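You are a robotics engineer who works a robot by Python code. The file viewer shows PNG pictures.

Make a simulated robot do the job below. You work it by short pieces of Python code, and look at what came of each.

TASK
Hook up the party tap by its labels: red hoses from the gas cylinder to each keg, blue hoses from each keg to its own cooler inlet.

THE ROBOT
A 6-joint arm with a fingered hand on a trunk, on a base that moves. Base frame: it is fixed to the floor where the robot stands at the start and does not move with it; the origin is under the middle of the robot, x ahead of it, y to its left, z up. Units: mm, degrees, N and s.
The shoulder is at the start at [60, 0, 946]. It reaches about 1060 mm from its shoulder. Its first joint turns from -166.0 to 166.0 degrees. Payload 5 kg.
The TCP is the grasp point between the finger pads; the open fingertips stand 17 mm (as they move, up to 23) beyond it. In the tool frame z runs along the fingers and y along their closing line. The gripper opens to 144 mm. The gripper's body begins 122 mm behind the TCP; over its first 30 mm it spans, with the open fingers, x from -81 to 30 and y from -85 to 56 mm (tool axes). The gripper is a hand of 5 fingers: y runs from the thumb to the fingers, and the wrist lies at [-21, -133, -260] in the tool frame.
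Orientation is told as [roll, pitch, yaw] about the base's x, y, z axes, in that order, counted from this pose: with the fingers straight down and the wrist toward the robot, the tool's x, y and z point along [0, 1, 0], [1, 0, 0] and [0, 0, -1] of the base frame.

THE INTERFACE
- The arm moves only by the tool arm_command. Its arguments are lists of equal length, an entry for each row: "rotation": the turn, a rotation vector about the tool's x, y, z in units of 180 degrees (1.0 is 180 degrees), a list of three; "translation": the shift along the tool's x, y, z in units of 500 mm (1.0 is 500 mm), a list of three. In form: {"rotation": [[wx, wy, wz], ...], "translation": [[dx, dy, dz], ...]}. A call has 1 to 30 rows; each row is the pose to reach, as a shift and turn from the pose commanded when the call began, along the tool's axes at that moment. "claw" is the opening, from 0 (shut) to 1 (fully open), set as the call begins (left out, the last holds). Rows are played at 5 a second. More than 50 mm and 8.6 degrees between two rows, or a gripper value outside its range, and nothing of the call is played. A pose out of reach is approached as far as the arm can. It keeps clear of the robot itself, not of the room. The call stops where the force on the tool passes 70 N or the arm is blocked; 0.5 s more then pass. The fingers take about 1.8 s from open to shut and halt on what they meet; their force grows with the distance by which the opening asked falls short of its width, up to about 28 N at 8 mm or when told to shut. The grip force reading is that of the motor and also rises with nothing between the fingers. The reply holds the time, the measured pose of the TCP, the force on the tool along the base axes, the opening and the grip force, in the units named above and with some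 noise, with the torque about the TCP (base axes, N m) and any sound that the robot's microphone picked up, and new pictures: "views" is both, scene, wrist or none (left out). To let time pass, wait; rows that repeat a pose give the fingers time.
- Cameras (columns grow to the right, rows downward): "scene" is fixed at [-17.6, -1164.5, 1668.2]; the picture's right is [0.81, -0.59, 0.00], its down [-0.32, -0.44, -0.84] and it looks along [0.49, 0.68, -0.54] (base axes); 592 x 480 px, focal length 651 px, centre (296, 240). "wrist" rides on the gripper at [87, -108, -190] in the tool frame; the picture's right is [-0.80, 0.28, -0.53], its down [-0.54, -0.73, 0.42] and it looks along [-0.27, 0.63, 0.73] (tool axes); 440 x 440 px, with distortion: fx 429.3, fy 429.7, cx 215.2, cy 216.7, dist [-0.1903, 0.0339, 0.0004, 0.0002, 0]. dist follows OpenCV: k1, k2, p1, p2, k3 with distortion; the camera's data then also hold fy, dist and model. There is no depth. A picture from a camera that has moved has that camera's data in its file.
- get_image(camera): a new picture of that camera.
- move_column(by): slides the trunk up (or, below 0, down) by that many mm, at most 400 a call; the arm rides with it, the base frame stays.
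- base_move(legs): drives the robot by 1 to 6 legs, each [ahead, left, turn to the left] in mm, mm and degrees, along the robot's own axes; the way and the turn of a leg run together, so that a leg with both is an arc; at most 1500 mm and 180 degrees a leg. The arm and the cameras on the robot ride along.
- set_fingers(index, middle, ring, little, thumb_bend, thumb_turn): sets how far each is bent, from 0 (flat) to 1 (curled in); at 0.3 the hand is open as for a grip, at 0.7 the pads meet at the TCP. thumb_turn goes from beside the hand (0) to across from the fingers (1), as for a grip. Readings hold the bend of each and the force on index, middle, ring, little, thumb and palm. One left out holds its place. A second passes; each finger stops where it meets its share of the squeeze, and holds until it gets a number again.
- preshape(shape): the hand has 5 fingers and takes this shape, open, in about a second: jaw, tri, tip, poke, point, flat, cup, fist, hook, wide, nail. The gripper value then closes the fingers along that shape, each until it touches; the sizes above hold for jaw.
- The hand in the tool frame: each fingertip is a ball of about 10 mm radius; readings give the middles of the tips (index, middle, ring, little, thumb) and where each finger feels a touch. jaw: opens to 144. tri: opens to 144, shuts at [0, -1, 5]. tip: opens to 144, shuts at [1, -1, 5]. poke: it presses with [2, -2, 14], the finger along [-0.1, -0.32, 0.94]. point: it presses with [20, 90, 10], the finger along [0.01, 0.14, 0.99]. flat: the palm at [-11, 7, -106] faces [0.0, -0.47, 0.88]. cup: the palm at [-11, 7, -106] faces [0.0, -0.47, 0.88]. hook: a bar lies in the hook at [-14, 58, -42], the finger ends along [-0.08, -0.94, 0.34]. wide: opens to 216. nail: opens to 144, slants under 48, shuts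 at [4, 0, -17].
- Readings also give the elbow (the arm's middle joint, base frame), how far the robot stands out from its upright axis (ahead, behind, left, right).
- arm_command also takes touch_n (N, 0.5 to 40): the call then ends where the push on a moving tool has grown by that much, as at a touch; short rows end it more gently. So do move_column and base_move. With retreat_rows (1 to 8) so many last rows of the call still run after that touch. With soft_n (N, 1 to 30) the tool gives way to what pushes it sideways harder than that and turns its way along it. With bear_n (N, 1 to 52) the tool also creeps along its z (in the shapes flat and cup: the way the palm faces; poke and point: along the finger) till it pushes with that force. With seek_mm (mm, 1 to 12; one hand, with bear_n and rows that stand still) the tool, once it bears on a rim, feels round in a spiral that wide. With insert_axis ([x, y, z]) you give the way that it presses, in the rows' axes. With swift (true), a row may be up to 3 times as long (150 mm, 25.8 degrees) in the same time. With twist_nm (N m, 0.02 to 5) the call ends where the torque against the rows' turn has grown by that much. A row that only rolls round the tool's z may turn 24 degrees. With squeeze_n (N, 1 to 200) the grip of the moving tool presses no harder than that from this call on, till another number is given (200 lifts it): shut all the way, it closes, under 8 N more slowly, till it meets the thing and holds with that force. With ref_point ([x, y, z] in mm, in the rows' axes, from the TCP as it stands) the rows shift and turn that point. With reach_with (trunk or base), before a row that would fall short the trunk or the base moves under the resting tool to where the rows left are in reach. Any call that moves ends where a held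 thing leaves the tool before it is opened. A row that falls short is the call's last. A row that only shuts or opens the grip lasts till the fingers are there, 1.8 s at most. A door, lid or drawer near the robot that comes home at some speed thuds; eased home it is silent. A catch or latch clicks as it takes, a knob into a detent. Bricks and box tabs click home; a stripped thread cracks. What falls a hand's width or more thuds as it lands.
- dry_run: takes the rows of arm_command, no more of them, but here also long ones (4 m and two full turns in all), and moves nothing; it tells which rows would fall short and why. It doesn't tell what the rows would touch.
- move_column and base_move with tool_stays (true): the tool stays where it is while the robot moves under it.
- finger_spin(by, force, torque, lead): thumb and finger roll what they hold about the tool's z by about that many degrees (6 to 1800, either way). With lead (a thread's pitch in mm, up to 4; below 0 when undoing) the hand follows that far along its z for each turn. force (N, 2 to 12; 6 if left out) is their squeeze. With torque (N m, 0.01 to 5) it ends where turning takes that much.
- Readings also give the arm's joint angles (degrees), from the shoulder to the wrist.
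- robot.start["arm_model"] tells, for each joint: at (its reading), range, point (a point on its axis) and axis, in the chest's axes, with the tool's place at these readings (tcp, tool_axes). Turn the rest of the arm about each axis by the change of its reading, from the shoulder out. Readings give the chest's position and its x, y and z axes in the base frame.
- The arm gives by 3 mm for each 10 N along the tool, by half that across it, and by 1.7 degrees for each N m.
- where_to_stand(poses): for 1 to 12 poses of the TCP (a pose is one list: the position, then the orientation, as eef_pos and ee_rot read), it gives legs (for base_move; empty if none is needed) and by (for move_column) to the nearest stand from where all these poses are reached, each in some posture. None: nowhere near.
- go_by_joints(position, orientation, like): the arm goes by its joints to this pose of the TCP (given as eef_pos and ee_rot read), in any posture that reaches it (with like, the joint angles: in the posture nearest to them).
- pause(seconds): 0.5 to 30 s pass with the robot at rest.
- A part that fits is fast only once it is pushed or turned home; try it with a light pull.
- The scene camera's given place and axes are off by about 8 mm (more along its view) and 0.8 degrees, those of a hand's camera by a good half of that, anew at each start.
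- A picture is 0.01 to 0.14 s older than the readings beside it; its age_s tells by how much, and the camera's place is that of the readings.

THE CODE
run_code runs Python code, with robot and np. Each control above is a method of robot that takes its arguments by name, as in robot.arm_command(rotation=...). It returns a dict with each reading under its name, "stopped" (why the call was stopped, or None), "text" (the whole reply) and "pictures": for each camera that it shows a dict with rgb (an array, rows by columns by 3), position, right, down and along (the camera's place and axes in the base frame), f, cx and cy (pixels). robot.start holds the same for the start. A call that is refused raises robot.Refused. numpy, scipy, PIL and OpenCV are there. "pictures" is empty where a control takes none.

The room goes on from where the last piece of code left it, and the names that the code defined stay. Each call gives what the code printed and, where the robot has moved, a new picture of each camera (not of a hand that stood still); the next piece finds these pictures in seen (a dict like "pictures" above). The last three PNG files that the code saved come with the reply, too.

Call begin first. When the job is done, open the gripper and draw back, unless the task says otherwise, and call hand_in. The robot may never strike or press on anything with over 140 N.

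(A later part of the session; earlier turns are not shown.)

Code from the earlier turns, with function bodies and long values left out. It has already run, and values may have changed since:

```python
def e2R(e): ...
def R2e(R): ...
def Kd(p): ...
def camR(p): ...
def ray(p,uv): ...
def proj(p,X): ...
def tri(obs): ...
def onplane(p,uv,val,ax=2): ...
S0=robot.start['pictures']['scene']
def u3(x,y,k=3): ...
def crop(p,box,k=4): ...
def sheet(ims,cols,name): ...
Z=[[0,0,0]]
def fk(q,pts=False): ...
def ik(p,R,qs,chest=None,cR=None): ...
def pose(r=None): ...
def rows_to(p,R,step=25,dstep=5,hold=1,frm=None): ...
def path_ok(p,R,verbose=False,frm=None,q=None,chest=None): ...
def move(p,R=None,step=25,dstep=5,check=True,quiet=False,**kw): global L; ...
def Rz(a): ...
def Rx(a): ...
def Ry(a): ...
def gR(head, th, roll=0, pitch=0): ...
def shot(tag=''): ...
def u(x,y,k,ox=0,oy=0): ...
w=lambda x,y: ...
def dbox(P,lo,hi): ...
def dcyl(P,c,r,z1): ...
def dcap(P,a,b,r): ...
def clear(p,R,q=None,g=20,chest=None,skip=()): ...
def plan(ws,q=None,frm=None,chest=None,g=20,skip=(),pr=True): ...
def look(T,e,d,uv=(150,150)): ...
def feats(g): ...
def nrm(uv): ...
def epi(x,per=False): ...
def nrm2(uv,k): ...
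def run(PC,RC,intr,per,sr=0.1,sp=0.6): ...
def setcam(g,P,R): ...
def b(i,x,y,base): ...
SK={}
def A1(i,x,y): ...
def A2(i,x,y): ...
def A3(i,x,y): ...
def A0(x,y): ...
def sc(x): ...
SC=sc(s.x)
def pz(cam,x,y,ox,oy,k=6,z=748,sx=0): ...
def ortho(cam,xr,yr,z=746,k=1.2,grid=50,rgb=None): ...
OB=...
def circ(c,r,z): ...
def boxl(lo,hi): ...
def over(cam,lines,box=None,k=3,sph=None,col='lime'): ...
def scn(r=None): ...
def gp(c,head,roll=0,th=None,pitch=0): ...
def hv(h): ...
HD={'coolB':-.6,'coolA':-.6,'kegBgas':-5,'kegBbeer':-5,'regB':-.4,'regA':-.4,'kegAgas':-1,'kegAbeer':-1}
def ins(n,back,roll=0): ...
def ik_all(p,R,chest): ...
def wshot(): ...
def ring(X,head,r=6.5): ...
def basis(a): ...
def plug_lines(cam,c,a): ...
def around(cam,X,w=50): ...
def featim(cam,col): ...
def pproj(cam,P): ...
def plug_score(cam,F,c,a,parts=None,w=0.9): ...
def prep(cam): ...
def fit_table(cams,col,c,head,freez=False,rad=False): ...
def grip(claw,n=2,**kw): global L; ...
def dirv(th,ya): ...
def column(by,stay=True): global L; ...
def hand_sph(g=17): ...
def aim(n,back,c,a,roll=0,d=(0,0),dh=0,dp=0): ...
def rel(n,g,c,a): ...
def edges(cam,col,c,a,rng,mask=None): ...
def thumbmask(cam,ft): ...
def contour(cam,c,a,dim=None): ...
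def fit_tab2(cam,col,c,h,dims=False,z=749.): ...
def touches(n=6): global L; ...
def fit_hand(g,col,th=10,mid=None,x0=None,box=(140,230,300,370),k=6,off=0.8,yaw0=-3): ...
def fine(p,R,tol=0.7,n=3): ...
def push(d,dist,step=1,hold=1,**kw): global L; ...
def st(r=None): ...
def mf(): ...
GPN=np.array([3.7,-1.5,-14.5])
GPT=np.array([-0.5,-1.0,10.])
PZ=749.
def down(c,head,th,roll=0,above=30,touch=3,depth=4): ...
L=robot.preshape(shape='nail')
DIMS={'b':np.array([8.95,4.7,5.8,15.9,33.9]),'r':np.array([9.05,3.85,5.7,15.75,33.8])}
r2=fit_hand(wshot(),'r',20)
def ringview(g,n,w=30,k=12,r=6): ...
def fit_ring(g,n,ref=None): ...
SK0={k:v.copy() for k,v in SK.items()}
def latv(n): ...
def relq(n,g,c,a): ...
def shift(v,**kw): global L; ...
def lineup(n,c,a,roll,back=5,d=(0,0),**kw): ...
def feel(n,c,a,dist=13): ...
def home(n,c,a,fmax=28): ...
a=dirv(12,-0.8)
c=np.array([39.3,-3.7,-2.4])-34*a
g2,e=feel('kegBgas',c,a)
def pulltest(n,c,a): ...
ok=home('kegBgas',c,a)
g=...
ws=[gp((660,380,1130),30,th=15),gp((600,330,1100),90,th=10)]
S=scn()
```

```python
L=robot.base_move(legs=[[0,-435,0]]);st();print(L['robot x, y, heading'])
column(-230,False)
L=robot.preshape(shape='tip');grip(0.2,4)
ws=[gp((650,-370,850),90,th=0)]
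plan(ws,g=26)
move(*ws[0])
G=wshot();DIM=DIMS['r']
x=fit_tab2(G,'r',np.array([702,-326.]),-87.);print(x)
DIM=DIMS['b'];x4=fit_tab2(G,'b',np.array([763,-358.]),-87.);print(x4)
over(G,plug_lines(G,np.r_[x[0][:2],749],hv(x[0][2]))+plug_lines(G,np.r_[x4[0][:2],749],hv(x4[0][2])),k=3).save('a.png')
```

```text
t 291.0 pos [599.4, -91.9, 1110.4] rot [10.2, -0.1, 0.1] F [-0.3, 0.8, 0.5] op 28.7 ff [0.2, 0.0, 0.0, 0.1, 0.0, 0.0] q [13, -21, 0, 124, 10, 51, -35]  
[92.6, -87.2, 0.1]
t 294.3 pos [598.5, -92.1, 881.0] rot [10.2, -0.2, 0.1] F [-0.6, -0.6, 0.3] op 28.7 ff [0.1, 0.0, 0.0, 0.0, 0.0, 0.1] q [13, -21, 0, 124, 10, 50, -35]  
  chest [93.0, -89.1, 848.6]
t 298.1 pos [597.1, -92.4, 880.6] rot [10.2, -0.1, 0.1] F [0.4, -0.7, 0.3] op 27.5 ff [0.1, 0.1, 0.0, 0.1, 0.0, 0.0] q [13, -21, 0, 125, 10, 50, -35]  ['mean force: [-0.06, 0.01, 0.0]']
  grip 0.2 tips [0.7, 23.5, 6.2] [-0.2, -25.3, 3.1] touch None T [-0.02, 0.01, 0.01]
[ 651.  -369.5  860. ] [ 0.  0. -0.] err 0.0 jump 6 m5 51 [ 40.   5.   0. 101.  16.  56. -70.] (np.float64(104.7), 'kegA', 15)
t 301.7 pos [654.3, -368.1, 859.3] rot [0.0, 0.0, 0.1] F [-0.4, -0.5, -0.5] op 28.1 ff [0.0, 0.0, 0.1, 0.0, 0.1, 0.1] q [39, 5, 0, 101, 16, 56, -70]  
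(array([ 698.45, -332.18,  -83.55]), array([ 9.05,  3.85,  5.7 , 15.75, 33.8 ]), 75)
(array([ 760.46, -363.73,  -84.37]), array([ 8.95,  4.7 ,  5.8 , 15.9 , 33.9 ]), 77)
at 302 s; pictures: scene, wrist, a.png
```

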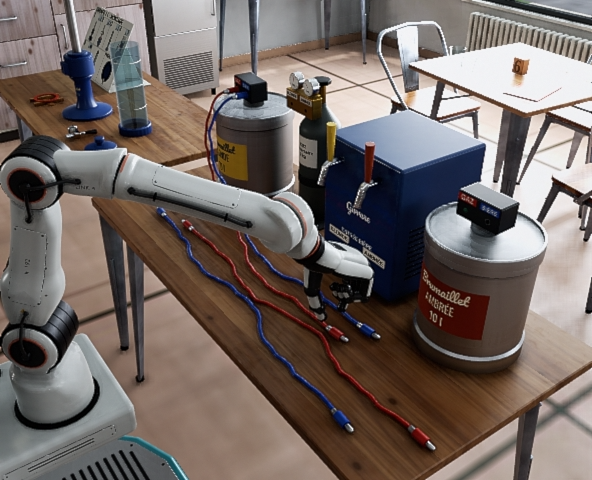

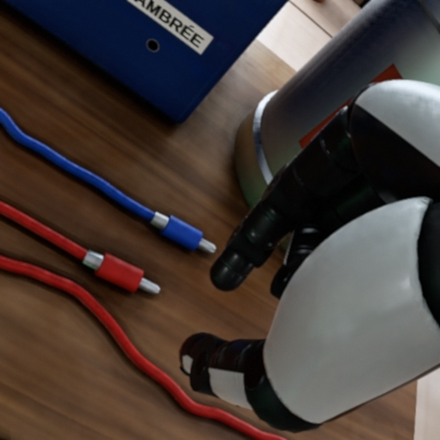

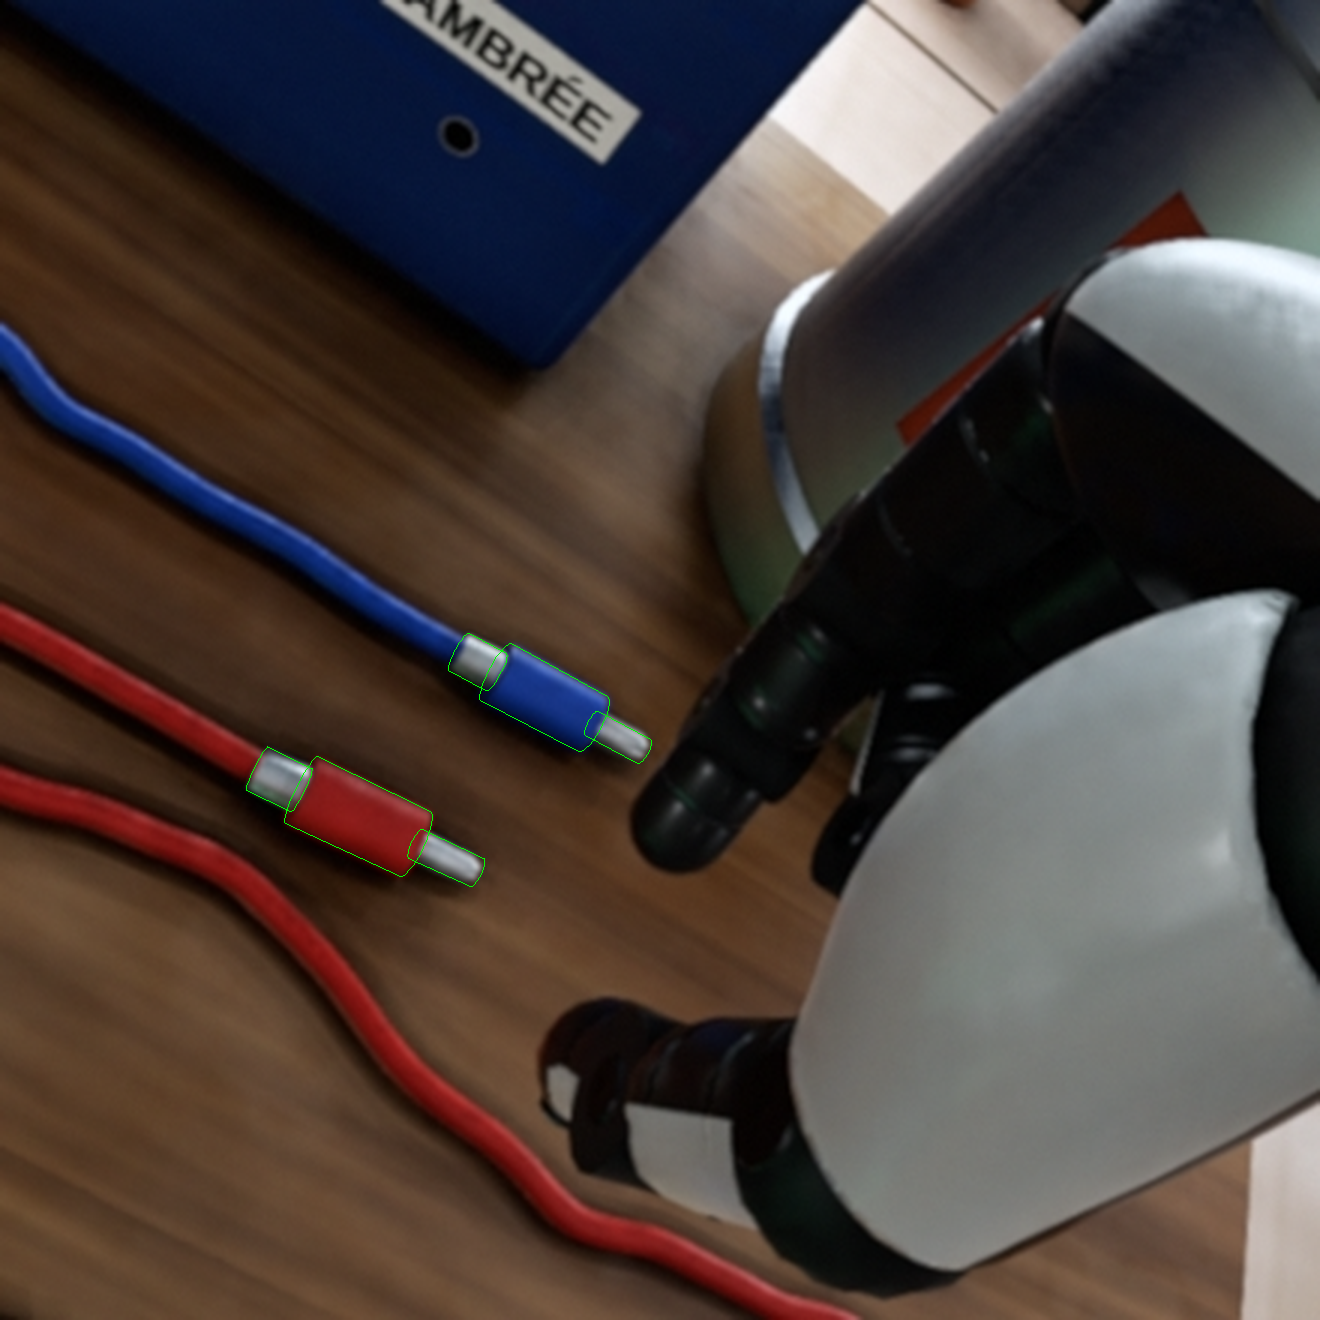

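```python
c=np.r_[x[0][:2],PZ];h=x[0][2]+180;GP=GPT
plan([gp(c+[0,0,30],h,0,0),gp(c,h,0,0),gp((705,-310,751),h+25,0,0),gp((710,-280,751),h+52,0,0),gp((708,-245,751),h+82,0,0)],g=20)
down(c+[1.5,0,0],h,0)
grip(0,6,squeeze_n=16)
p,R=pose();ims=[]
for d,an in(((6,20,1.5),25),((11,50,1.5),52),((9,85,1.5),82)):
    move(p+d,Rz(an)@R,step=8,dstep=4);print(L.get('touch'))
    ims.append(crop(wshot(),(0,0,440,440),1.5))
    if L['stopped']: break
sheet(ims,3,'a.png')
```

```text
[ 699.39 -331.57  789.  ] [0. 0. 6.] err 0.0 jump 3 m5 48 [ 34.  12.   0. 103.  24.  48. -76.] (np.float64(54.0), 'table', 5)
[ 699.39 -331.57  759.  ] [0. 0. 6.] err 0.0 jump 4 m5 44 [ 34.  14.   0. 105.  28.  44. -78.] (np.float64(24.0), 'table', 5)
[ 705.59 -309.05  761.  ] [ 0.  0. 31.] err 0.0 jump 8 m5 49 [  34.   20.    0.   96.   25.   64. -106.] (np.float64(24.5), 'table', 5)
[ 710.1  -278.89  761.  ] [ 0.  0. 58.] err 0.0 jump 6 m5 70 [  32.   28.    0.   84.   14.   86. -129.] (np.float64(26.0), 'table', 5)
[ 707.53 -243.99  761.  ] [ 0.  0. 88.] err 0.0 jump 5 m5 91 [  27.   36.    0.   72.   -2.  109. -156.] (np.float64(26.0), 'table', 5)
t 307.3 pos [700.0, -331.5, 761.8] rot [0.1, 0.1, 6.4] F [-0.8, 1.1, 0.9] op 27.8 ff [0.1, 0.1, 0.1, 0.0, 0.0, 0.0] q [34, 14, 0, 104, 27, 45, -78] STOP: stopped in row 7: the force on the tool changed by as much as was aske 
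 tips z [755.6, 758.7] touch None []
t 309.1 pos [699.9, -331.4, 762.2] rot [0.1, 0.1, 6.4] F [-0.7, 0.7, 1.7] op 8.5 ff [4.1, 0.1, 0.1, 0.0, 4.6, 0.0] q [34, 14, 0, 104, 27, 45, -78]  ['mean force: [-0.24, -0.15, 0.91]']
  grip 4.8 tips [0.8, 14.9, 6.0] [0.1, -15.8, 4.0] touch [[0.8, 7.2, 9.4], None, None, None, [-0.3, -8.7, 9.6]] T [-0.01, 0.02, 0.0]
t 311.1 pos [705.6, -311.8, 766.0] rot [-0.3, 0.1, 31.7] F [0.4, -1.6, 5.3] op 5.4 ff [2.4, 0.0, 0.0, 0.0, 5.5, 0.0] q [34, 20, 0, 95, 24, 65, -106]  
[[1.5, 4.8, 10.7], None, None, None, [-0.2, -7.1, 9.7]]
t 313.2 pos [711.4, -282.5, 764.2] rot [0.0, 0.1, 58.2] F [0.0, -1.9, 10.3] op 5.4 ff [4.5, 0.0, 0.0, 0.0, 8.4, 0.0] q [32, 28, 0, 83, 14, 86, -129]  
[[2.1, 4.8, 10.9], None, None, None, [1.0, -6.5, 9.3]]
t 315.3 pos [709.3, -245.9, 763.3] rot [0.1, 0.2, 88.2] F [0.4, -1.6, 9.3] op 8.1 ff [5.2, 0.1, 0.0, 0.0, 7.4, 0.1] q [27, 36, 0, 72, -2, 110, -156]  
[[3.3, 4.5, 11.6], None, None, None, [-0.3, -8.1, 9.7]]
at 315 s; pictures: scene, wrist, a.png
```

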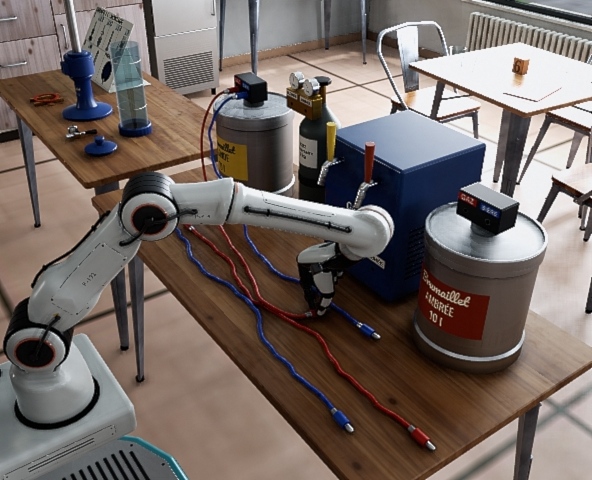

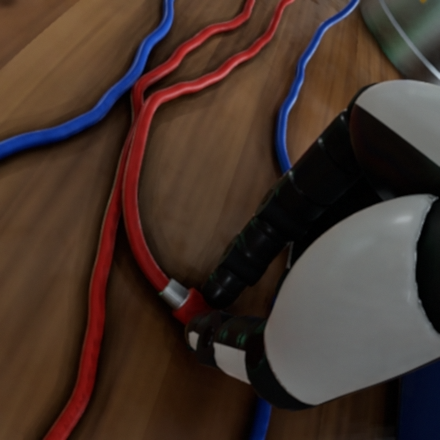

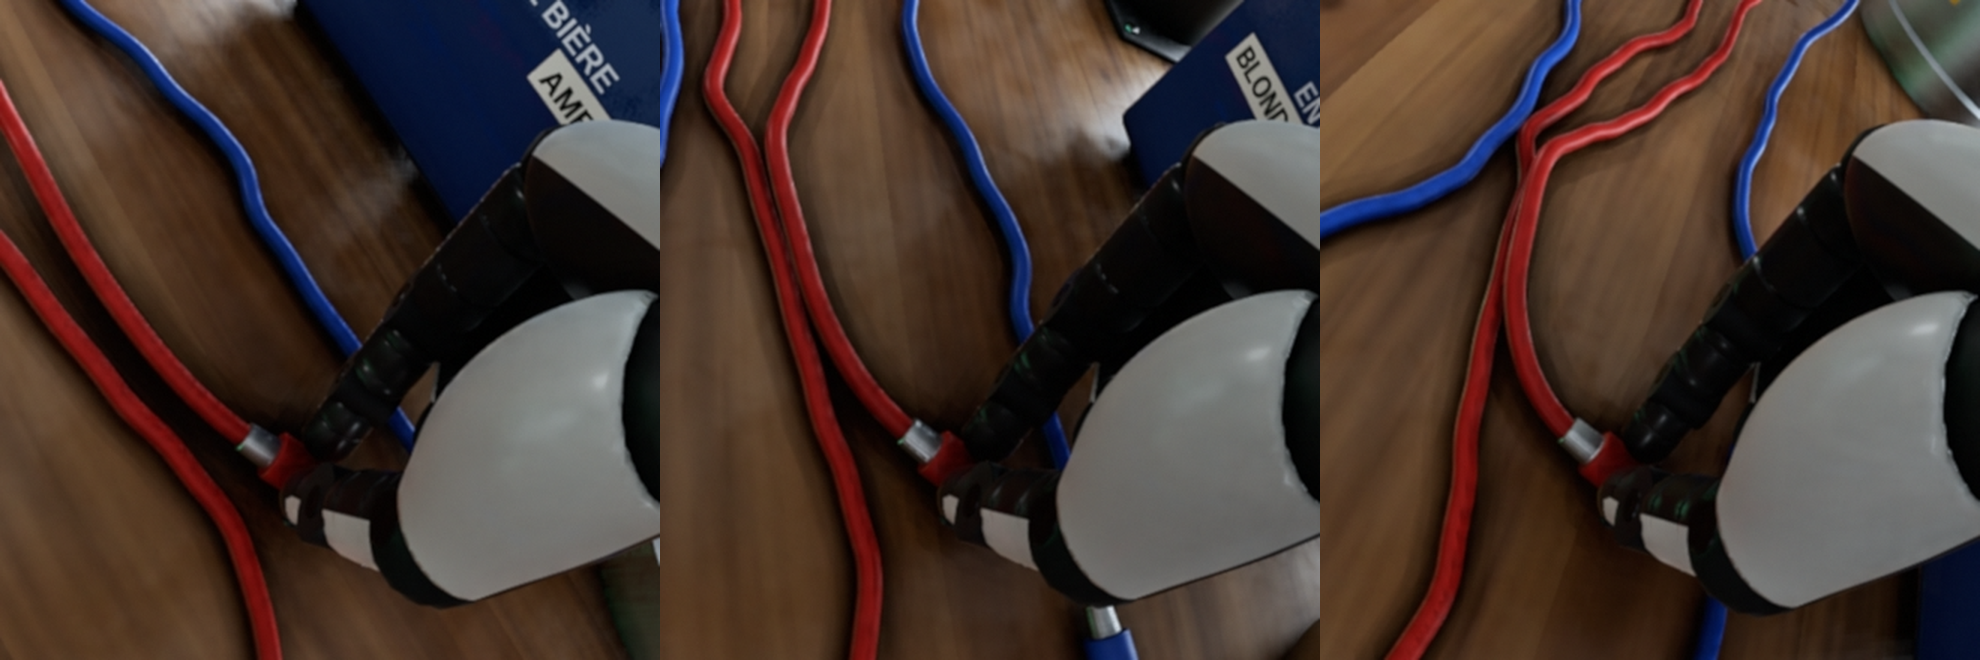

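```python
p,R=pose();cw=p+R@GPT
grip(0.2,3)
move(p+[0,0,50],R,step=10)
ws=[gp((650,-245,850),130,th=5),gp((640,-245,850),70,th=15),gp((640,-245,840),-15,th=20)]
plan(ws,g=26)
for w_ in ws: move(*w_,dstep=7,quiet=True)
L=robot.preshape(shape='nail');grip(0.23,6)
G=wshot();DIM=DIMS['r']
def find_plug(G,col,c0,hs=range(-180,180,15),rad=25):
    prep(G);F=featim(G,col);best=[]
    for h in hs:
        for dx in np.arange(-rad,rad+1,5):
            for dy in np.arange(-rad,rad+1,5):
                cc=np.array([c0[0]+dx,c0[1]+dy,PZ]);best.append((plug_score(G,F,cc,hv(h),w=4),cc[0],cc[1],h))
    best.sort(reverse=True);out=[]
    for b_ in best[:4]:
        x,_=fit_table([G],col,np.array([b_[1],b_[2],PZ]),float(b_[3]));y=fit_tab2(G,col,x[:2],x[3]);out.append((y[2],*y[0]))
    o=max(out);print('plug',np.round(o,1));return np.array([o[1],o[2],PZ]),o[3]
c,h=find_plug(G,'r',cw,range(-80,20,10),20)
over(G,plug_lines(G,c,hv(h)),k=2.5).save('a.png')
```

```text
t 318.0 pos [709.0, -245.3, 765.4] rot [0.3, 0.0, 88.3] F [0.6, 0.2, 0.4] op 28.5 ff [0.0, 0.0, 0.1, 0.1, 0.0, 0.1] q [27, 36, 0, 71, -3, 110, -156]  ['mean force: [0.21, 0.09, 0.37]']
  grip 0.0 tips [1.7, 24.1, 5.8] [0.2, -27.0, 3.9] touch None T [0.03, 0.03, 0.01]
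t 319.7 pos [707.9, -246.8, 808.4] rot [0.1, 0.3, 88.2] F [-2.0, 0.3, 0.8] op 28.5 ff [0.1, 0.0, 0.0, 0.0, 0.0, 0.1] q [27, 34, 0, 68, -6, 116, -156]  
[ 651.01 -244.64  860.01] [ 5.  0. 40.] err 0.0 jump 7 m5 85 [  33.   10.    0.   96.   15.   85. -108.] (np.float64(32.8), 'tapA', 20)
[ 640.22 -247.32  859.79] [ 15.   0. -20.] err 0.0 jump 11 m5 45 [ 30.  -9.   0. 118.  18.  45. -36.] (np.float64(75.1), 'tapA', 15)
[ 636.89 -245.2   849.57] [  20.    0. -105.] err 0.0 jump 18 m5 34 [ -0.  -4.   0. 116. -68.  80. 107.] (np.float64(98.1), 'tapB', 24)
t 331.9 pos [637.6, -244.8, 848.7] rot [20.2, -0.4, -104.9] F [-0.2, 0.6, -0.5] op 33.0 ff [0.1, 0.0, 0.0, 0.0, 0.0, 0.1] q [0, -4, 0, 116, -68, 80, 107]  ['mean force: [-0.11, 0.14, 0.0]']
  grip 0.0 tips [2.6, 26.8, -16.2] [3.4, -27.7, -18.3] touch None T [-0.02, -0.01, -0.02]
plug [  76.   713.  -251.9  -48.4]
at 332 s; pictures: scene, wrist, a.png
```

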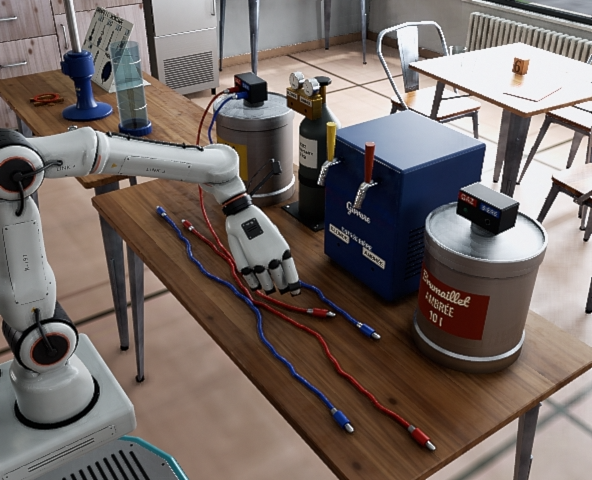

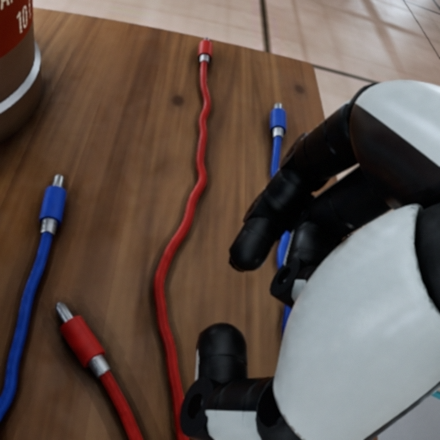

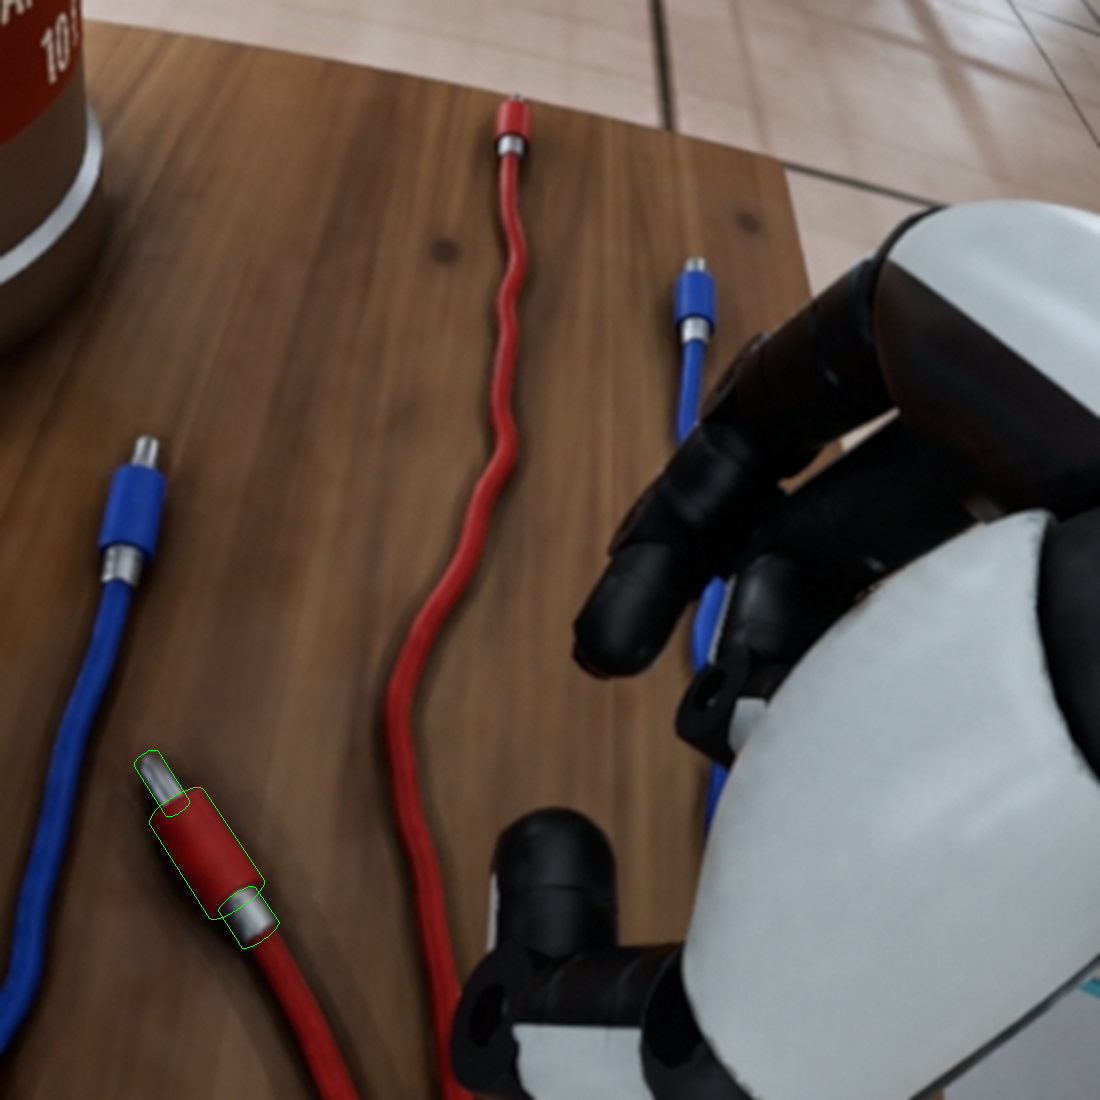

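```python
GP=GPN;cR3,hR3=c.copy(),h
grip(0.03,4)
ws=[gp((722,-165,790),0,th=14),gp((722,-165,752),0,th=14),gp((788,-170,752),0,th=14),gp((775,-170,785),0,th=14),gp((690,-225,800),-45,th=22)]
plan(ws,g=12)
move(*ws[0]);move(*ws[1],step=5,touch_n=4);move(*ws[2],step=6,touch_n=6);move(*ws[3],step=8);move(*ws[4])
grip(0.2,4)
G=wshot();c,h=find_plug(G,'r',cR3,[-60,-50,-40],10)
over(G,plug_lines(G,c,hv(h)),k=2.5).save('a.png')
print(clear(*gp(c-3*hv(h),h-2,0,22),g=25)[:4])
```

```text
t 333.9 pos [637.6, -244.8, 848.7] rot [20.2, -0.4, -104.9] F [0.0, 0.6, -0.6] op 3.6 ff [0.0, 0.0, 0.1, 0.0, 0.1, 0.0] q [0, -4, 0, 116, -68, 80, 107]  ['mean force: [-0.04, -0.08, -0.19]']
  grip 0.1 tips [5.5, 13.0, -15.1] [3.3, -13.1, -18.0] touch None T [-0.03, 0.0, -0.01]
[ 721.92 -166.5   775.04] [ 14.   0. -90.] err 0.0 jump 4 m5 71 [ -6.  12.   0. 107. -65.  71. 104.] (np.float64(38.5), 'tapB', 24)
[ 721.92 -166.5   737.04] [ 14.   0. -90.] err 0.0 jump 3 m5 67 [ -6.  15.   0. 110. -66.  67. 110.] (np.float64(2.3), 'table', 5)
[ 787.92 -171.5   737.04] [ 14.   0. -90.] err 0.0 jump 7 m5 68 [ -5.  24.   0.  96. -65.  70. 105.] (np.float64(2.3), 'table', 5)
[ 774.92 -171.5   770.04] [ 14.   0. -90.] err 0.0 jump 2 m5 71 [ -5.  20.   0.  97. -65.  72. 101.] (np.float64(17.2), 'cooler', 24)
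[ 690.35 -227.48  785.17] [  22.    0. -135.] err 0.0 jump 4 m5 77 [ -4.  21.   0.  95. -70. 101. 126.] (np.float64(-16.6), 'tapB', 24)
t 336.2 pos [722.8, -166.1, 777.2] rot [14.1, 0.1, -90.2] F [-0.4, 0.7, 0.7] op 3.6 ff [0.0, 0.1, 0.0, 0.0, 0.0, 0.0] q [-7, 12, 0, 107, -65, 72, 104]  
t 338.5 pos [721.3, -167.3, 736.0] rot [14.0, 0.0, -89.7] F [0.1, 0.2, -1.1] op 3.6 ff [0.1, 0.0, 0.0, 0.0, 0.0, 0.0] q [-6, 14, 0, 110, -66, 67, 110]  
t 341.7 pos [785.1, -171.7, 735.9] rot [13.8, 0.1, -90.0] F [0.9, 0.1, 0.4] op 3.6 ff [0.1, 0.1, 0.1, 0.1, 0.0, 0.0] q [-5, 24, 0, 96, -65, 70, 104]  
t 343.0 pos [775.1, -170.9, 769.5] rot [13.8, 0.1, -90.1] F [-0.1, 0.3, 0.2] op 3.6 ff [0.0, 0.0, 0.0, 0.1, 0.0, 0.0] q [-5, 20, 0, 97, -65, 73, 101]  
t 345.5 pos [691.8, -227.7, 787.7] rot [22.3, -0.1, -135.1] F [-1.2, -0.4, -1.1] op 3.6 ff [0.0, 0.1, 0.1, 0.0, 0.0, 0.1] q [-4, 21, 0, 95, -70, 102, 126]  
t 347.0 pos [691.8, -227.6, 787.8] rot [22.2, -0.2, -135.1] F [-0.1, -0.1, -0.3] op 25.7 ff [0.0, 0.0, 0.0, 0.0, 0.1, 0.0] q [-4, 21, 0, 95, -71, 102, 126]  ['mean force: [-0.2, -0.05, -0.05]']
  grip 0.0 tips [3.2, 25.2, -15.9] [3.2, -25.9, -18.1] touch None T [0.03, -0.01, 0.02]
plug [  71.   714.1 -251.9  -49.2]
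[(np.float64(-0.9), 'table', 5), (np.float64(11.9), 'tapB', 23), (np.float64(36.3), 'cooler', 24), (np.float64(47.3), 'tapA', 24)]
at 347 s; pictures: scene, wrist, a.png
```

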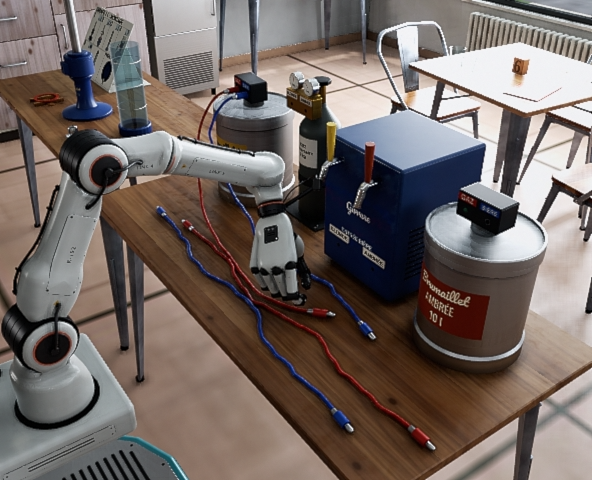

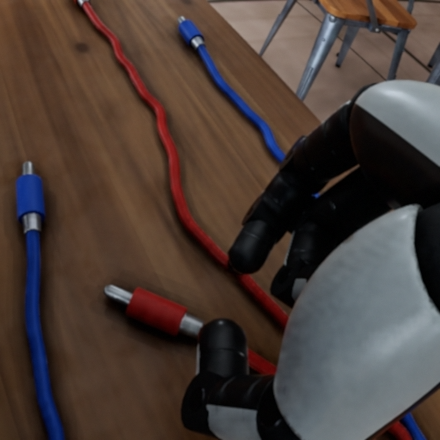

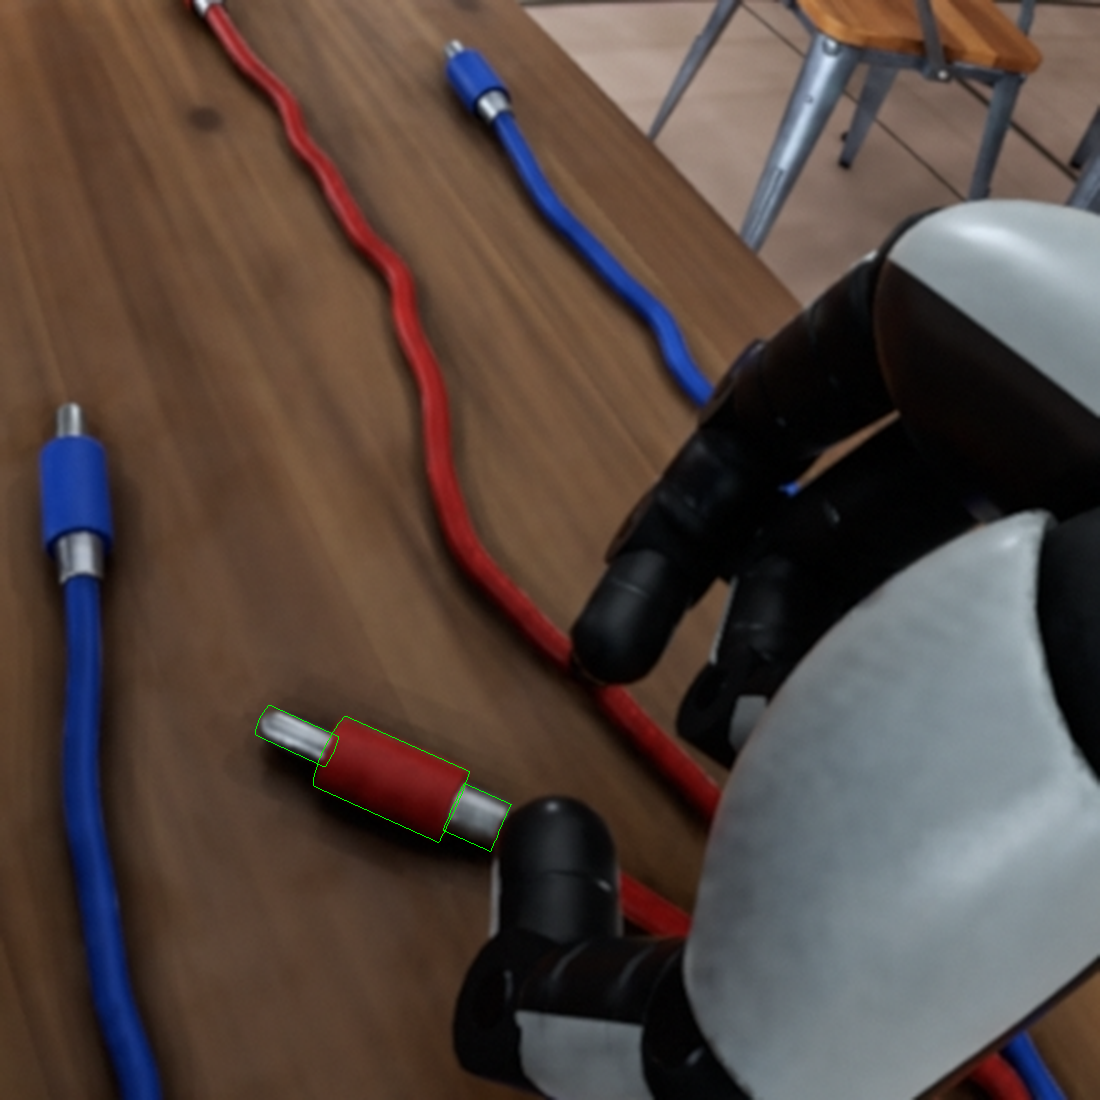

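```python
S=scn();p,R=G['tcp']
H=np.array([(88,-108,-190,10),(84.7,-103.8,-177.6,3),(-21,-133,-260,50),(-21,-133,-260,3),(0,-90,-200,3)],float);H[:,:3]=H[:,:3]@R.T+p
S00=dict(SC);S00['rgb']=S0['rgb']
sheet([over(S,[],(250,110,390,250),7,H),over(S00,[],(250,110,390,250),7)],2,'a.png')
d=np.abs(S['rgb'].astype(int)-S0['rgb'].astype(int)).mean(2);print('handle diff',d[120:160,324:340].mean(),d[140:182,362:378].mean())
```

```text
handle diff 2.61875 2.2906746031746033
at 347 s; pictures: a.png
```

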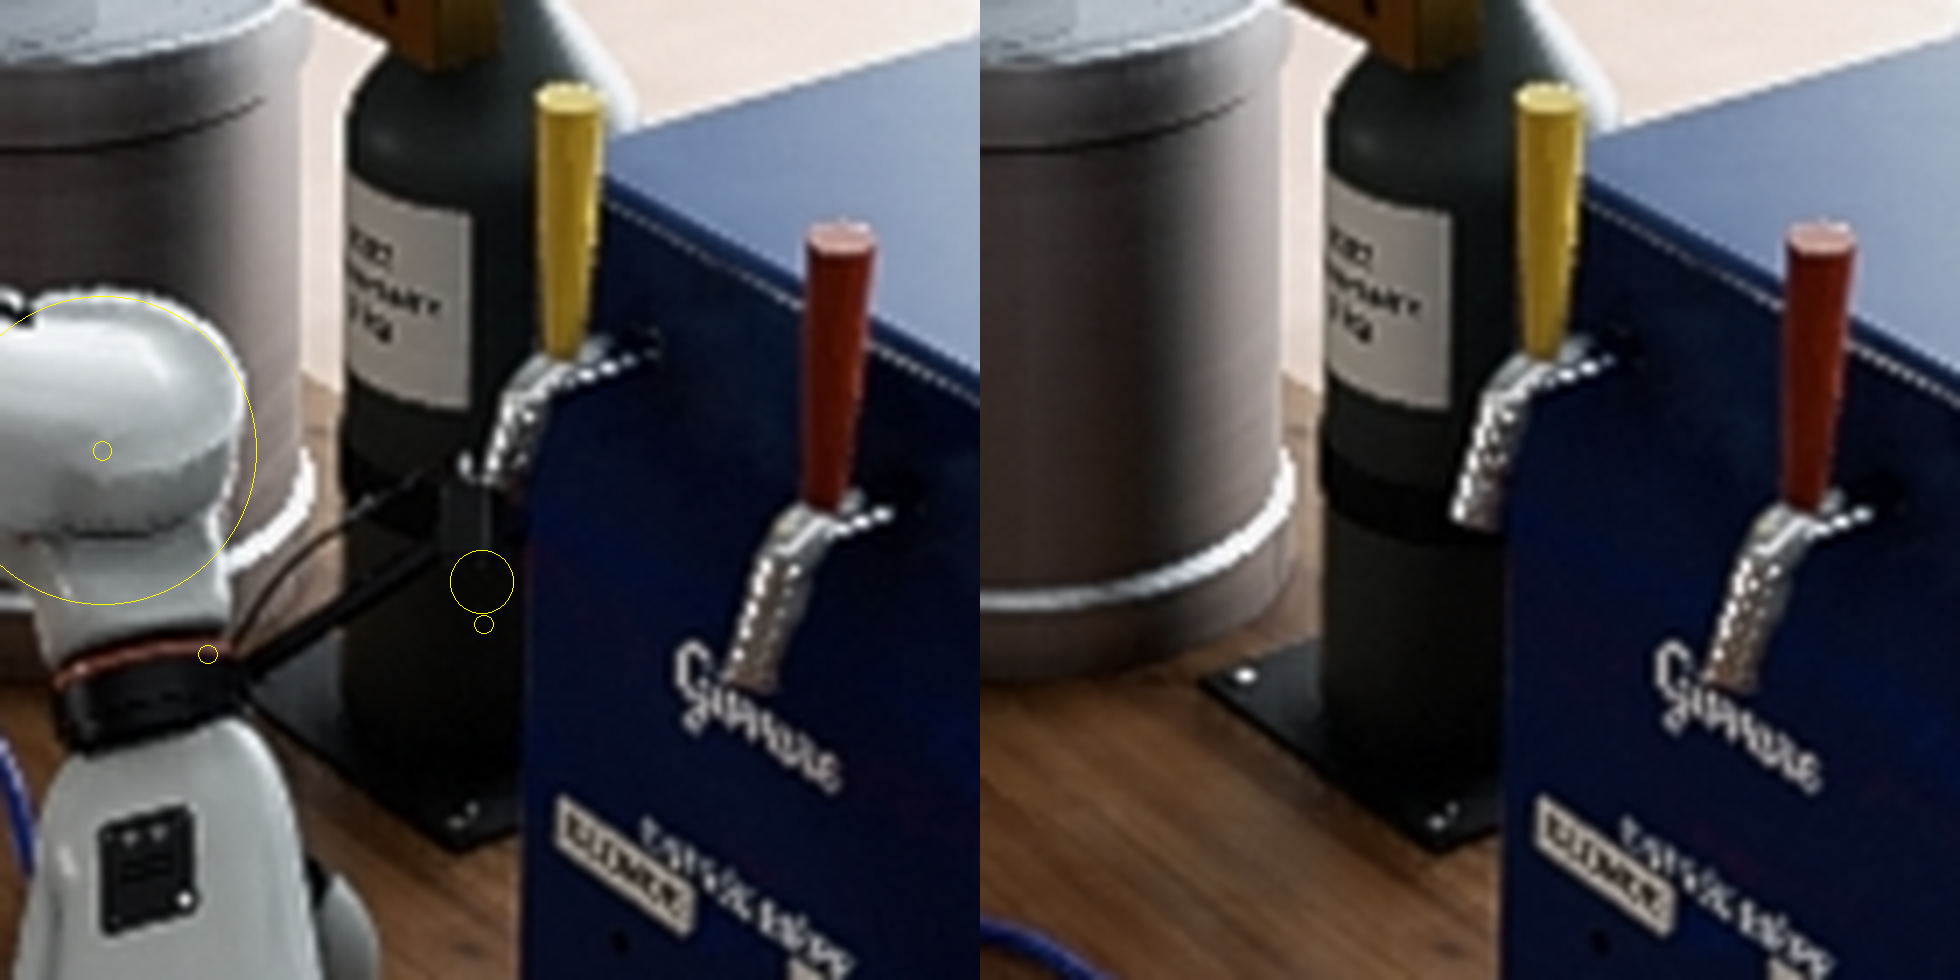

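```python
def hand_sph(g=17):
    S=[(5,g,-16,10),(8,g+20,-25,11),(10,50,-45,12),(14,50,-88,14),(3,-g,-18,10),(3,-g-27,-17,12),(0,-58,-55,15),(0,-50,-100,28),(0,-55,-140,30),
       (-13,34,-42,11),(-37,34,-47,11),(-60,30,-50,11),(-13,2,-48,11),(-36,2,-58,11),(-57,2,-64,11),(-66,40,-95,14),(-40,46,-92,14),(-12,48,-90,14),
       (-60,5,-125,22),(5,10,-125,24),(-55,-35,-155,26),(-21,-55,-170,42),(-21,-95,-208,44),(-21,-133,-260,56),(88,-110,-192,15),(94,-122,-206,20),(55,-105,-200,14)]
    return np.array(S,float)
_move=move
def move(p,R=None,minc=8,skip=('table',),**kw):
    p=np.array(p,float);R=pose()[1] if R is None else R
    if kw.get('check',True):
        gg=L['opening']/2+11
        now=clear(*pose(),np.array(L['joint angles']),gg,None,skip)[0][0]
        w,j,m5,cl,q=plan([(p,R)],g=gg,skip=skip,pr=False)[0]
        if w>2 or j>30: raise Exception(f'path bad {w:.1f} {j:.1f} {m5:.1f} {q}')
        if cl[0]<min(minc,now-1): raise Exception(f'clearance {cl} now {now}')
    kw['check']=False
    return _move(p,R,**kw)
print(clear(*pose())[:3])
cg=c-3*hv(h);hh=h-1
plan([gp(cg+[0,0,22],hh,0,22),gp(cg,hh,0,22)],g=25,skip=('table',))
down(cg,hh,22,above=22,depth=5)
push([0,0,-1],1.0,step=.5,hold=3);print(L.get('touch'))
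g=wshot();over(g,plug_lines(g,c,hv(h)),(140,230,300,370),6).save('a.png')
```

```text
[(np.float64(2.3), 'tapB', 25), (np.float64(52.5), 'table', 5), (np.float64(60.7), 'cooler', 25)]
[ 712.29 -252.13  756.17] [  22.    0. -140.] err 0.0 jump 4 m5 102 [ -1.  28.   0.  89. -70. 103. 128.] (np.float64(6.6), 'tapB', 32)
[ 712.29 -252.13  734.17] [  22.    0. -140.] err 0.0 jump 3 m5 100 [ -1.  30.   0.  90. -69. 100. 131.] (np.float64(11.7), 'tapB', 32)
t 352.2 pos [714.1, -252.9, 736.0] rot [22.0, 0.0, -140.4] F [0.3, 1.0, 0.4] op 26.3 ff [0.2, 0.0, 0.0, 0.0, 0.2, 0.0] q [-1, 30, 0, 89, -69, 100, 130] STOP: stopped in row 9: the force on the tool changed by as much as was aske 
 tips z [751.9, 754.0] touch None []
t 353.3 pos [714.2, -252.7, 735.1] rot [22.0, 0.0, -140.4] F [0.6, -0.3, 3.6] op 29.1 ff [2.5, 0.0, 0.0, 0.0, 1.2, 0.0] q [-1, 30, 0, 89, -69, 100, 130]  ['mean force: [-0.76, -0.51, 2.25]']
[[-3.0, 18.2, -6.7], None, None, None, [-2.3, -18.1, -7.7]]
at 353 s; pictures: scene, wrist, a.png
```

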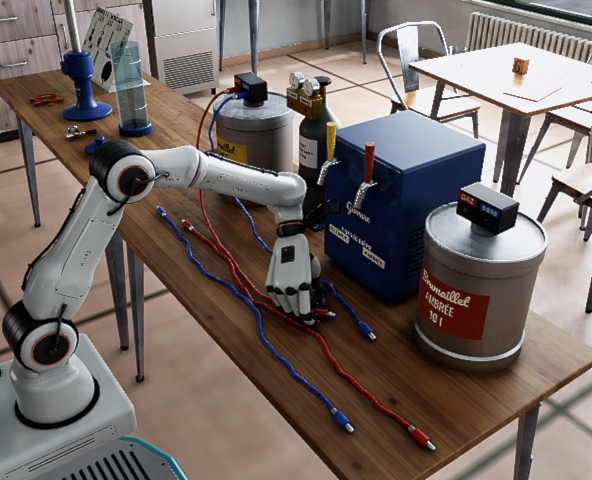

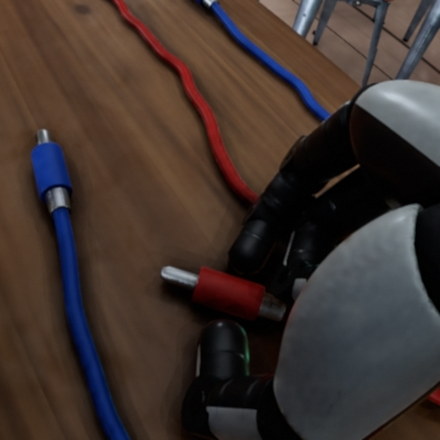

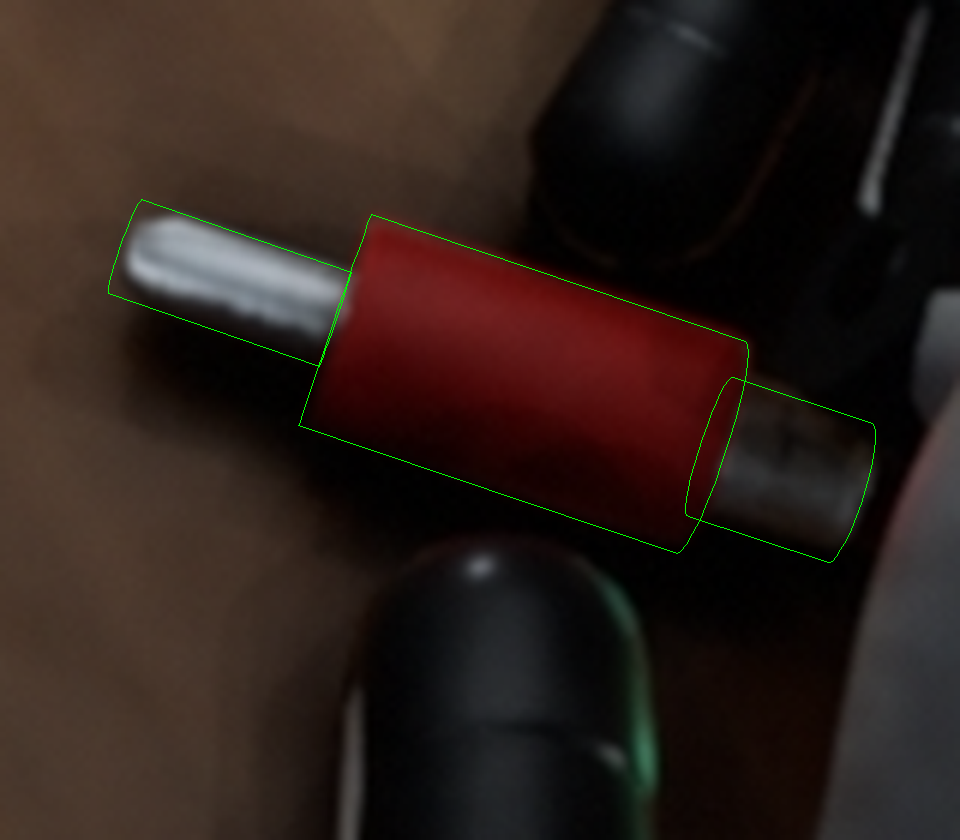

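```python
shift(-2*hv(h)+[0,0,.3])
grip(0,6,squeeze_n=6)
grip(0,5,squeeze_n=18)
p,R=pose();move(p+[-14,2,20],Rz(8)@R,step=6);print(L.get('touch'))
r=fit_hand(wshot(),'r',20)
ws=[gp((695,-225,810),-15,th=20),gp((700,-140,880),0,th=20),gp((730,-10,920),5,th=20)]
plan(ws,g=17,skip=('table',))
for w_ in ws:
    move(*w_,step=12,dstep=3);print(L.get('touch'));assert not L['stopped']
r2=fit_hand(wshot(),'r',18);sheet([r[3],r2[3]],2,'a.png')
```

```text
t 355.8 pos [712.9, -251.7, 735.7] rot [22.0, 0.0, -140.4] F [-0.4, 0.1, -0.2] op 12.1 ff [3.0, 0.1, 0.0, 0.0, 3.5, 0.0] q [-1, 30, 0, 90, -69, 100, 130]  ['mean force: [0.14, 0.13, 1.47]']
  grip 2.7 tips [3.8, 15.1, -15.7] [3.3, -18.7, -17.7] touch [[3.9, 7.2, -16.1], None, None, None, [2.8, -9.9, -15.6]] T [0.02, 0.04, -0.01]
t 356.9 pos [713.1, -251.7, 735.8] rot [22.0, 0.1, -140.4] F [0.1, 0.3, 0.8] op 10.6 ff [7.3, 0.1, 0.0, 0.0, 8.2, 0.1] q [-1, 30, 0, 90, -69, 100, 130]  ['mean force: [0.07, -0.55, 0.62]']
  grip 8.1 tips [3.9, 14.1, -16.3] [3.3, -18.7, -17.7] touch [[4.2, 7.2, -16.0], None, None, None, [2.4, -10.0, -15.9]] T [0.03, 0.0, -0.06]
t 358.5 pos [698.6, -247.9, 755.2] rot [21.7, 0.1, -132.0] F [-0.2, -0.6, 0.4] op 10.4 ff [7.3, 0.0, 0.0, 0.0, 7.4, 0.0] q [-2, 23, 0, 97, -69, 94, 128]  
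[[4.3, 7.4, -15.8], None, None, None, [2.7, -10.0, -17.0]]
inhand x [ 5.23 -1.26  2.5  20.56 -1.09 -0.33 -0.71  0.23 -0.05 -0.12] sd [1.47 0.83] tip [39.35 -3.3  -0.28] score 52.4
[ 696.04 -226.83  795.11] [  20.    0. -105.] err 0.0 jump 5 m5 76 [ -2.   9.   0. 110. -68.  76. 115.] (np.float64(5.7), 'tapB', 25)
[ 701.48 -141.5   865.11] [ 20.   0. -90.] err 0.0 jump 3 m5 77 [-10.   1.   0. 108. -67.  78. 102.] (np.float64(52.1), 'tapB', 24)
[731.61 -11.37 905.11] [ 20.   0. -85.] err 0.0 jump 4 m5 82 [-24.   8.   0.  94. -70.  92.  98.] (np.float64(75.8), 'tapB', 3)
Traceback (most recent call last):
  File "code57", line 10, in <module>
    move(*w_,step=12,dstep=3);print(L.get('touch'));assert not L['stopped']
    ~~~~^^^^^^^^^^^^^^^^^^^^^
  File "code56", line 15, in move
    if cl[0]<min(minc,now-1): raise Exception(f'clearance {cl} now {now}')
                              ^^^^^^^^^^^^^^^^^^^^^^^^^^^^^^^^^^^^^^^^^^^^
Exception: clearance (np.float64(5.7), 'tapB', 25) now 15.2
at 359 s; pictures: scene, wrist
```

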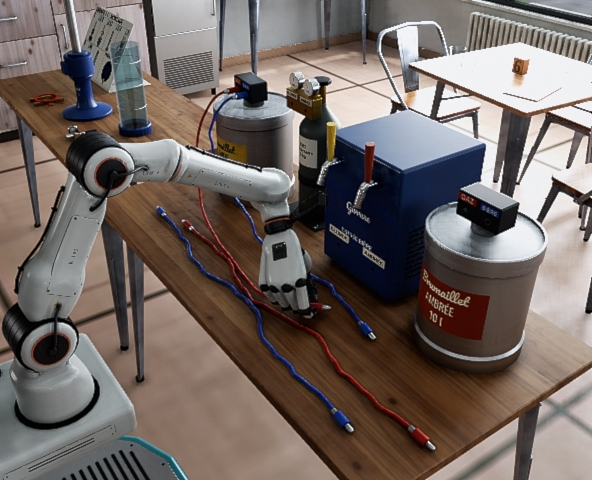

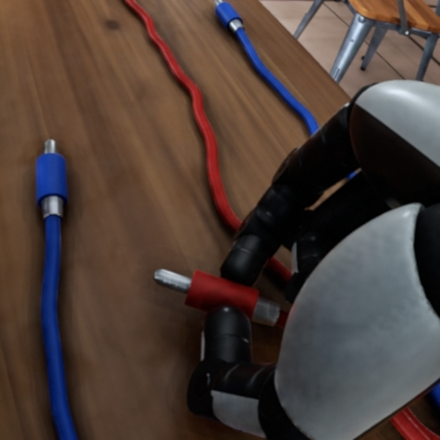

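```python
ws=[gp((688,-240,772),-15,th=20),gp((690,-215,830),-3,th=20),gp((700,-140,900),0,th=20),gp((730,-10,940),5,th=20)]
plan(ws,g=17,skip=('table',))
for w_ in ws:
    move(*w_,step=12,dstep=3);print(L.get('touch'));assert not L['stopped']
r2=fit_hand(wshot(),'r',18);r2[3].save('a.png')
for ch in [(93,-88,1080),(93,50,1080),(93,150,1080)]:
    print(ch,[np.round(q).tolist() for q in ik_all(*aim('regB',-20,*r2[:2]),ch) if q[5]>0])
print(clear(*aim('regB',-20,*r2[:2]))[:4])
```

```text
[ 689.04 -241.83  757.11] [  20.    0. -105.] err 0.0 jump 6 m5 70 [ -1.  10.   0. 114. -68.  70. 120.] (np.float64(12.2), 'tapB', 25)
[ 691.4  -216.58  815.11] [ 20.   0. -93.] err 0.0 jump 7 m5 67 [ -1.   2.   0. 115. -66.  67. 107.] (np.float64(49.6), 'tapB', 25)
[ 701.48 -141.5   885.11] [ 20.   0. -90.] err 0.0 jump 5 m5 72 [-10.   0.   0. 106. -67.  81.  99.] (np.float64(86.0), 'tapB', 24)
[731.61 -11.37 925.11] [ 20.   0. -85.] err 0.0 jump 4 m5 84 [-24.   8.   0.  92. -70.  94.  95.] (np.float64(74.0), 'tapB', 2)
t 360.9 pos [688.0, -242.7, 756.0] rot [20.3, -0.2, -105.1] F [0.0, 0.3, -0.4] op 10.4 ff [7.2, 0.0, 0.1, 0.2, 7.3, 0.1] q [-1, 10, 0, 114, -69, 70, 121]  
[[3.9, 6.7, -15.9], None, None, None, [2.8, -9.6, -17.6]]
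t 362.7 pos [692.7, -216.4, 814.3] rot [19.9, 0.2, -93.0] F [0.5, 0.1, 0.3] op 10.4 ff [7.1, 0.1, 0.0, 0.0, 7.3, 0.1] q [-1, 2, 0, 114, -66, 67, 107]  
[[4.7, 7.0, -16.2], None, None, None, [3.1, -9.4, -17.6]]
t 364.8 pos [700.0, -141.2, 887.5] rot [20.2, 0.3, -90.0] F [-0.3, 0.4, 0.3] op 10.4 ff [7.3, 0.1, 0.0, 0.0, 7.2, 0.0] q [-10, 0, 0, 106, -66, 81, 99]  
[[3.9, 6.3, -16.4], None, None, None, [3.6, -10.1, -17.0]]
t 367.7 pos [731.5, -10.1, 923.7] rot [20.1, -0.1, -84.9] F [0.4, -0.3, -1.6] op 10.4 ff [7.2, 0.0, 0.1, 0.1, 7.2, 0.0] q [-24, 8, 0, 92, -70, 94, 95]  
[[4.2, 6.8, -16.8], None, None, None, [3.8, -10.4, -16.7]]
inhand x [ 5.63 -1.34  2.32 18.44 -1.48 -0.31  0.06 -0.09 -0.19 -0.07] sd [1.12 0.64] tip [40.84 -4.16 -2.01] score 61.4
(93, -88, 1080) []
(93, 50, 1080) [[-20.0, 47.0, 0.0, 47.0, -74.0, 105.0, 88.0]]
(93, 150, 1080) [[-12.0, 40.0, 0.0, 58.0, -69.0, 93.0, 90.0]]
[(np.float64(8.1), 'reg', 1), (np.float64(18.8), 'cyl', 1), (np.float64(58.3), 'kegB', 5), (np.float64(79.8), 'cplB', 6)]
at 368 s; pictures: scene, wrist, a.png
```

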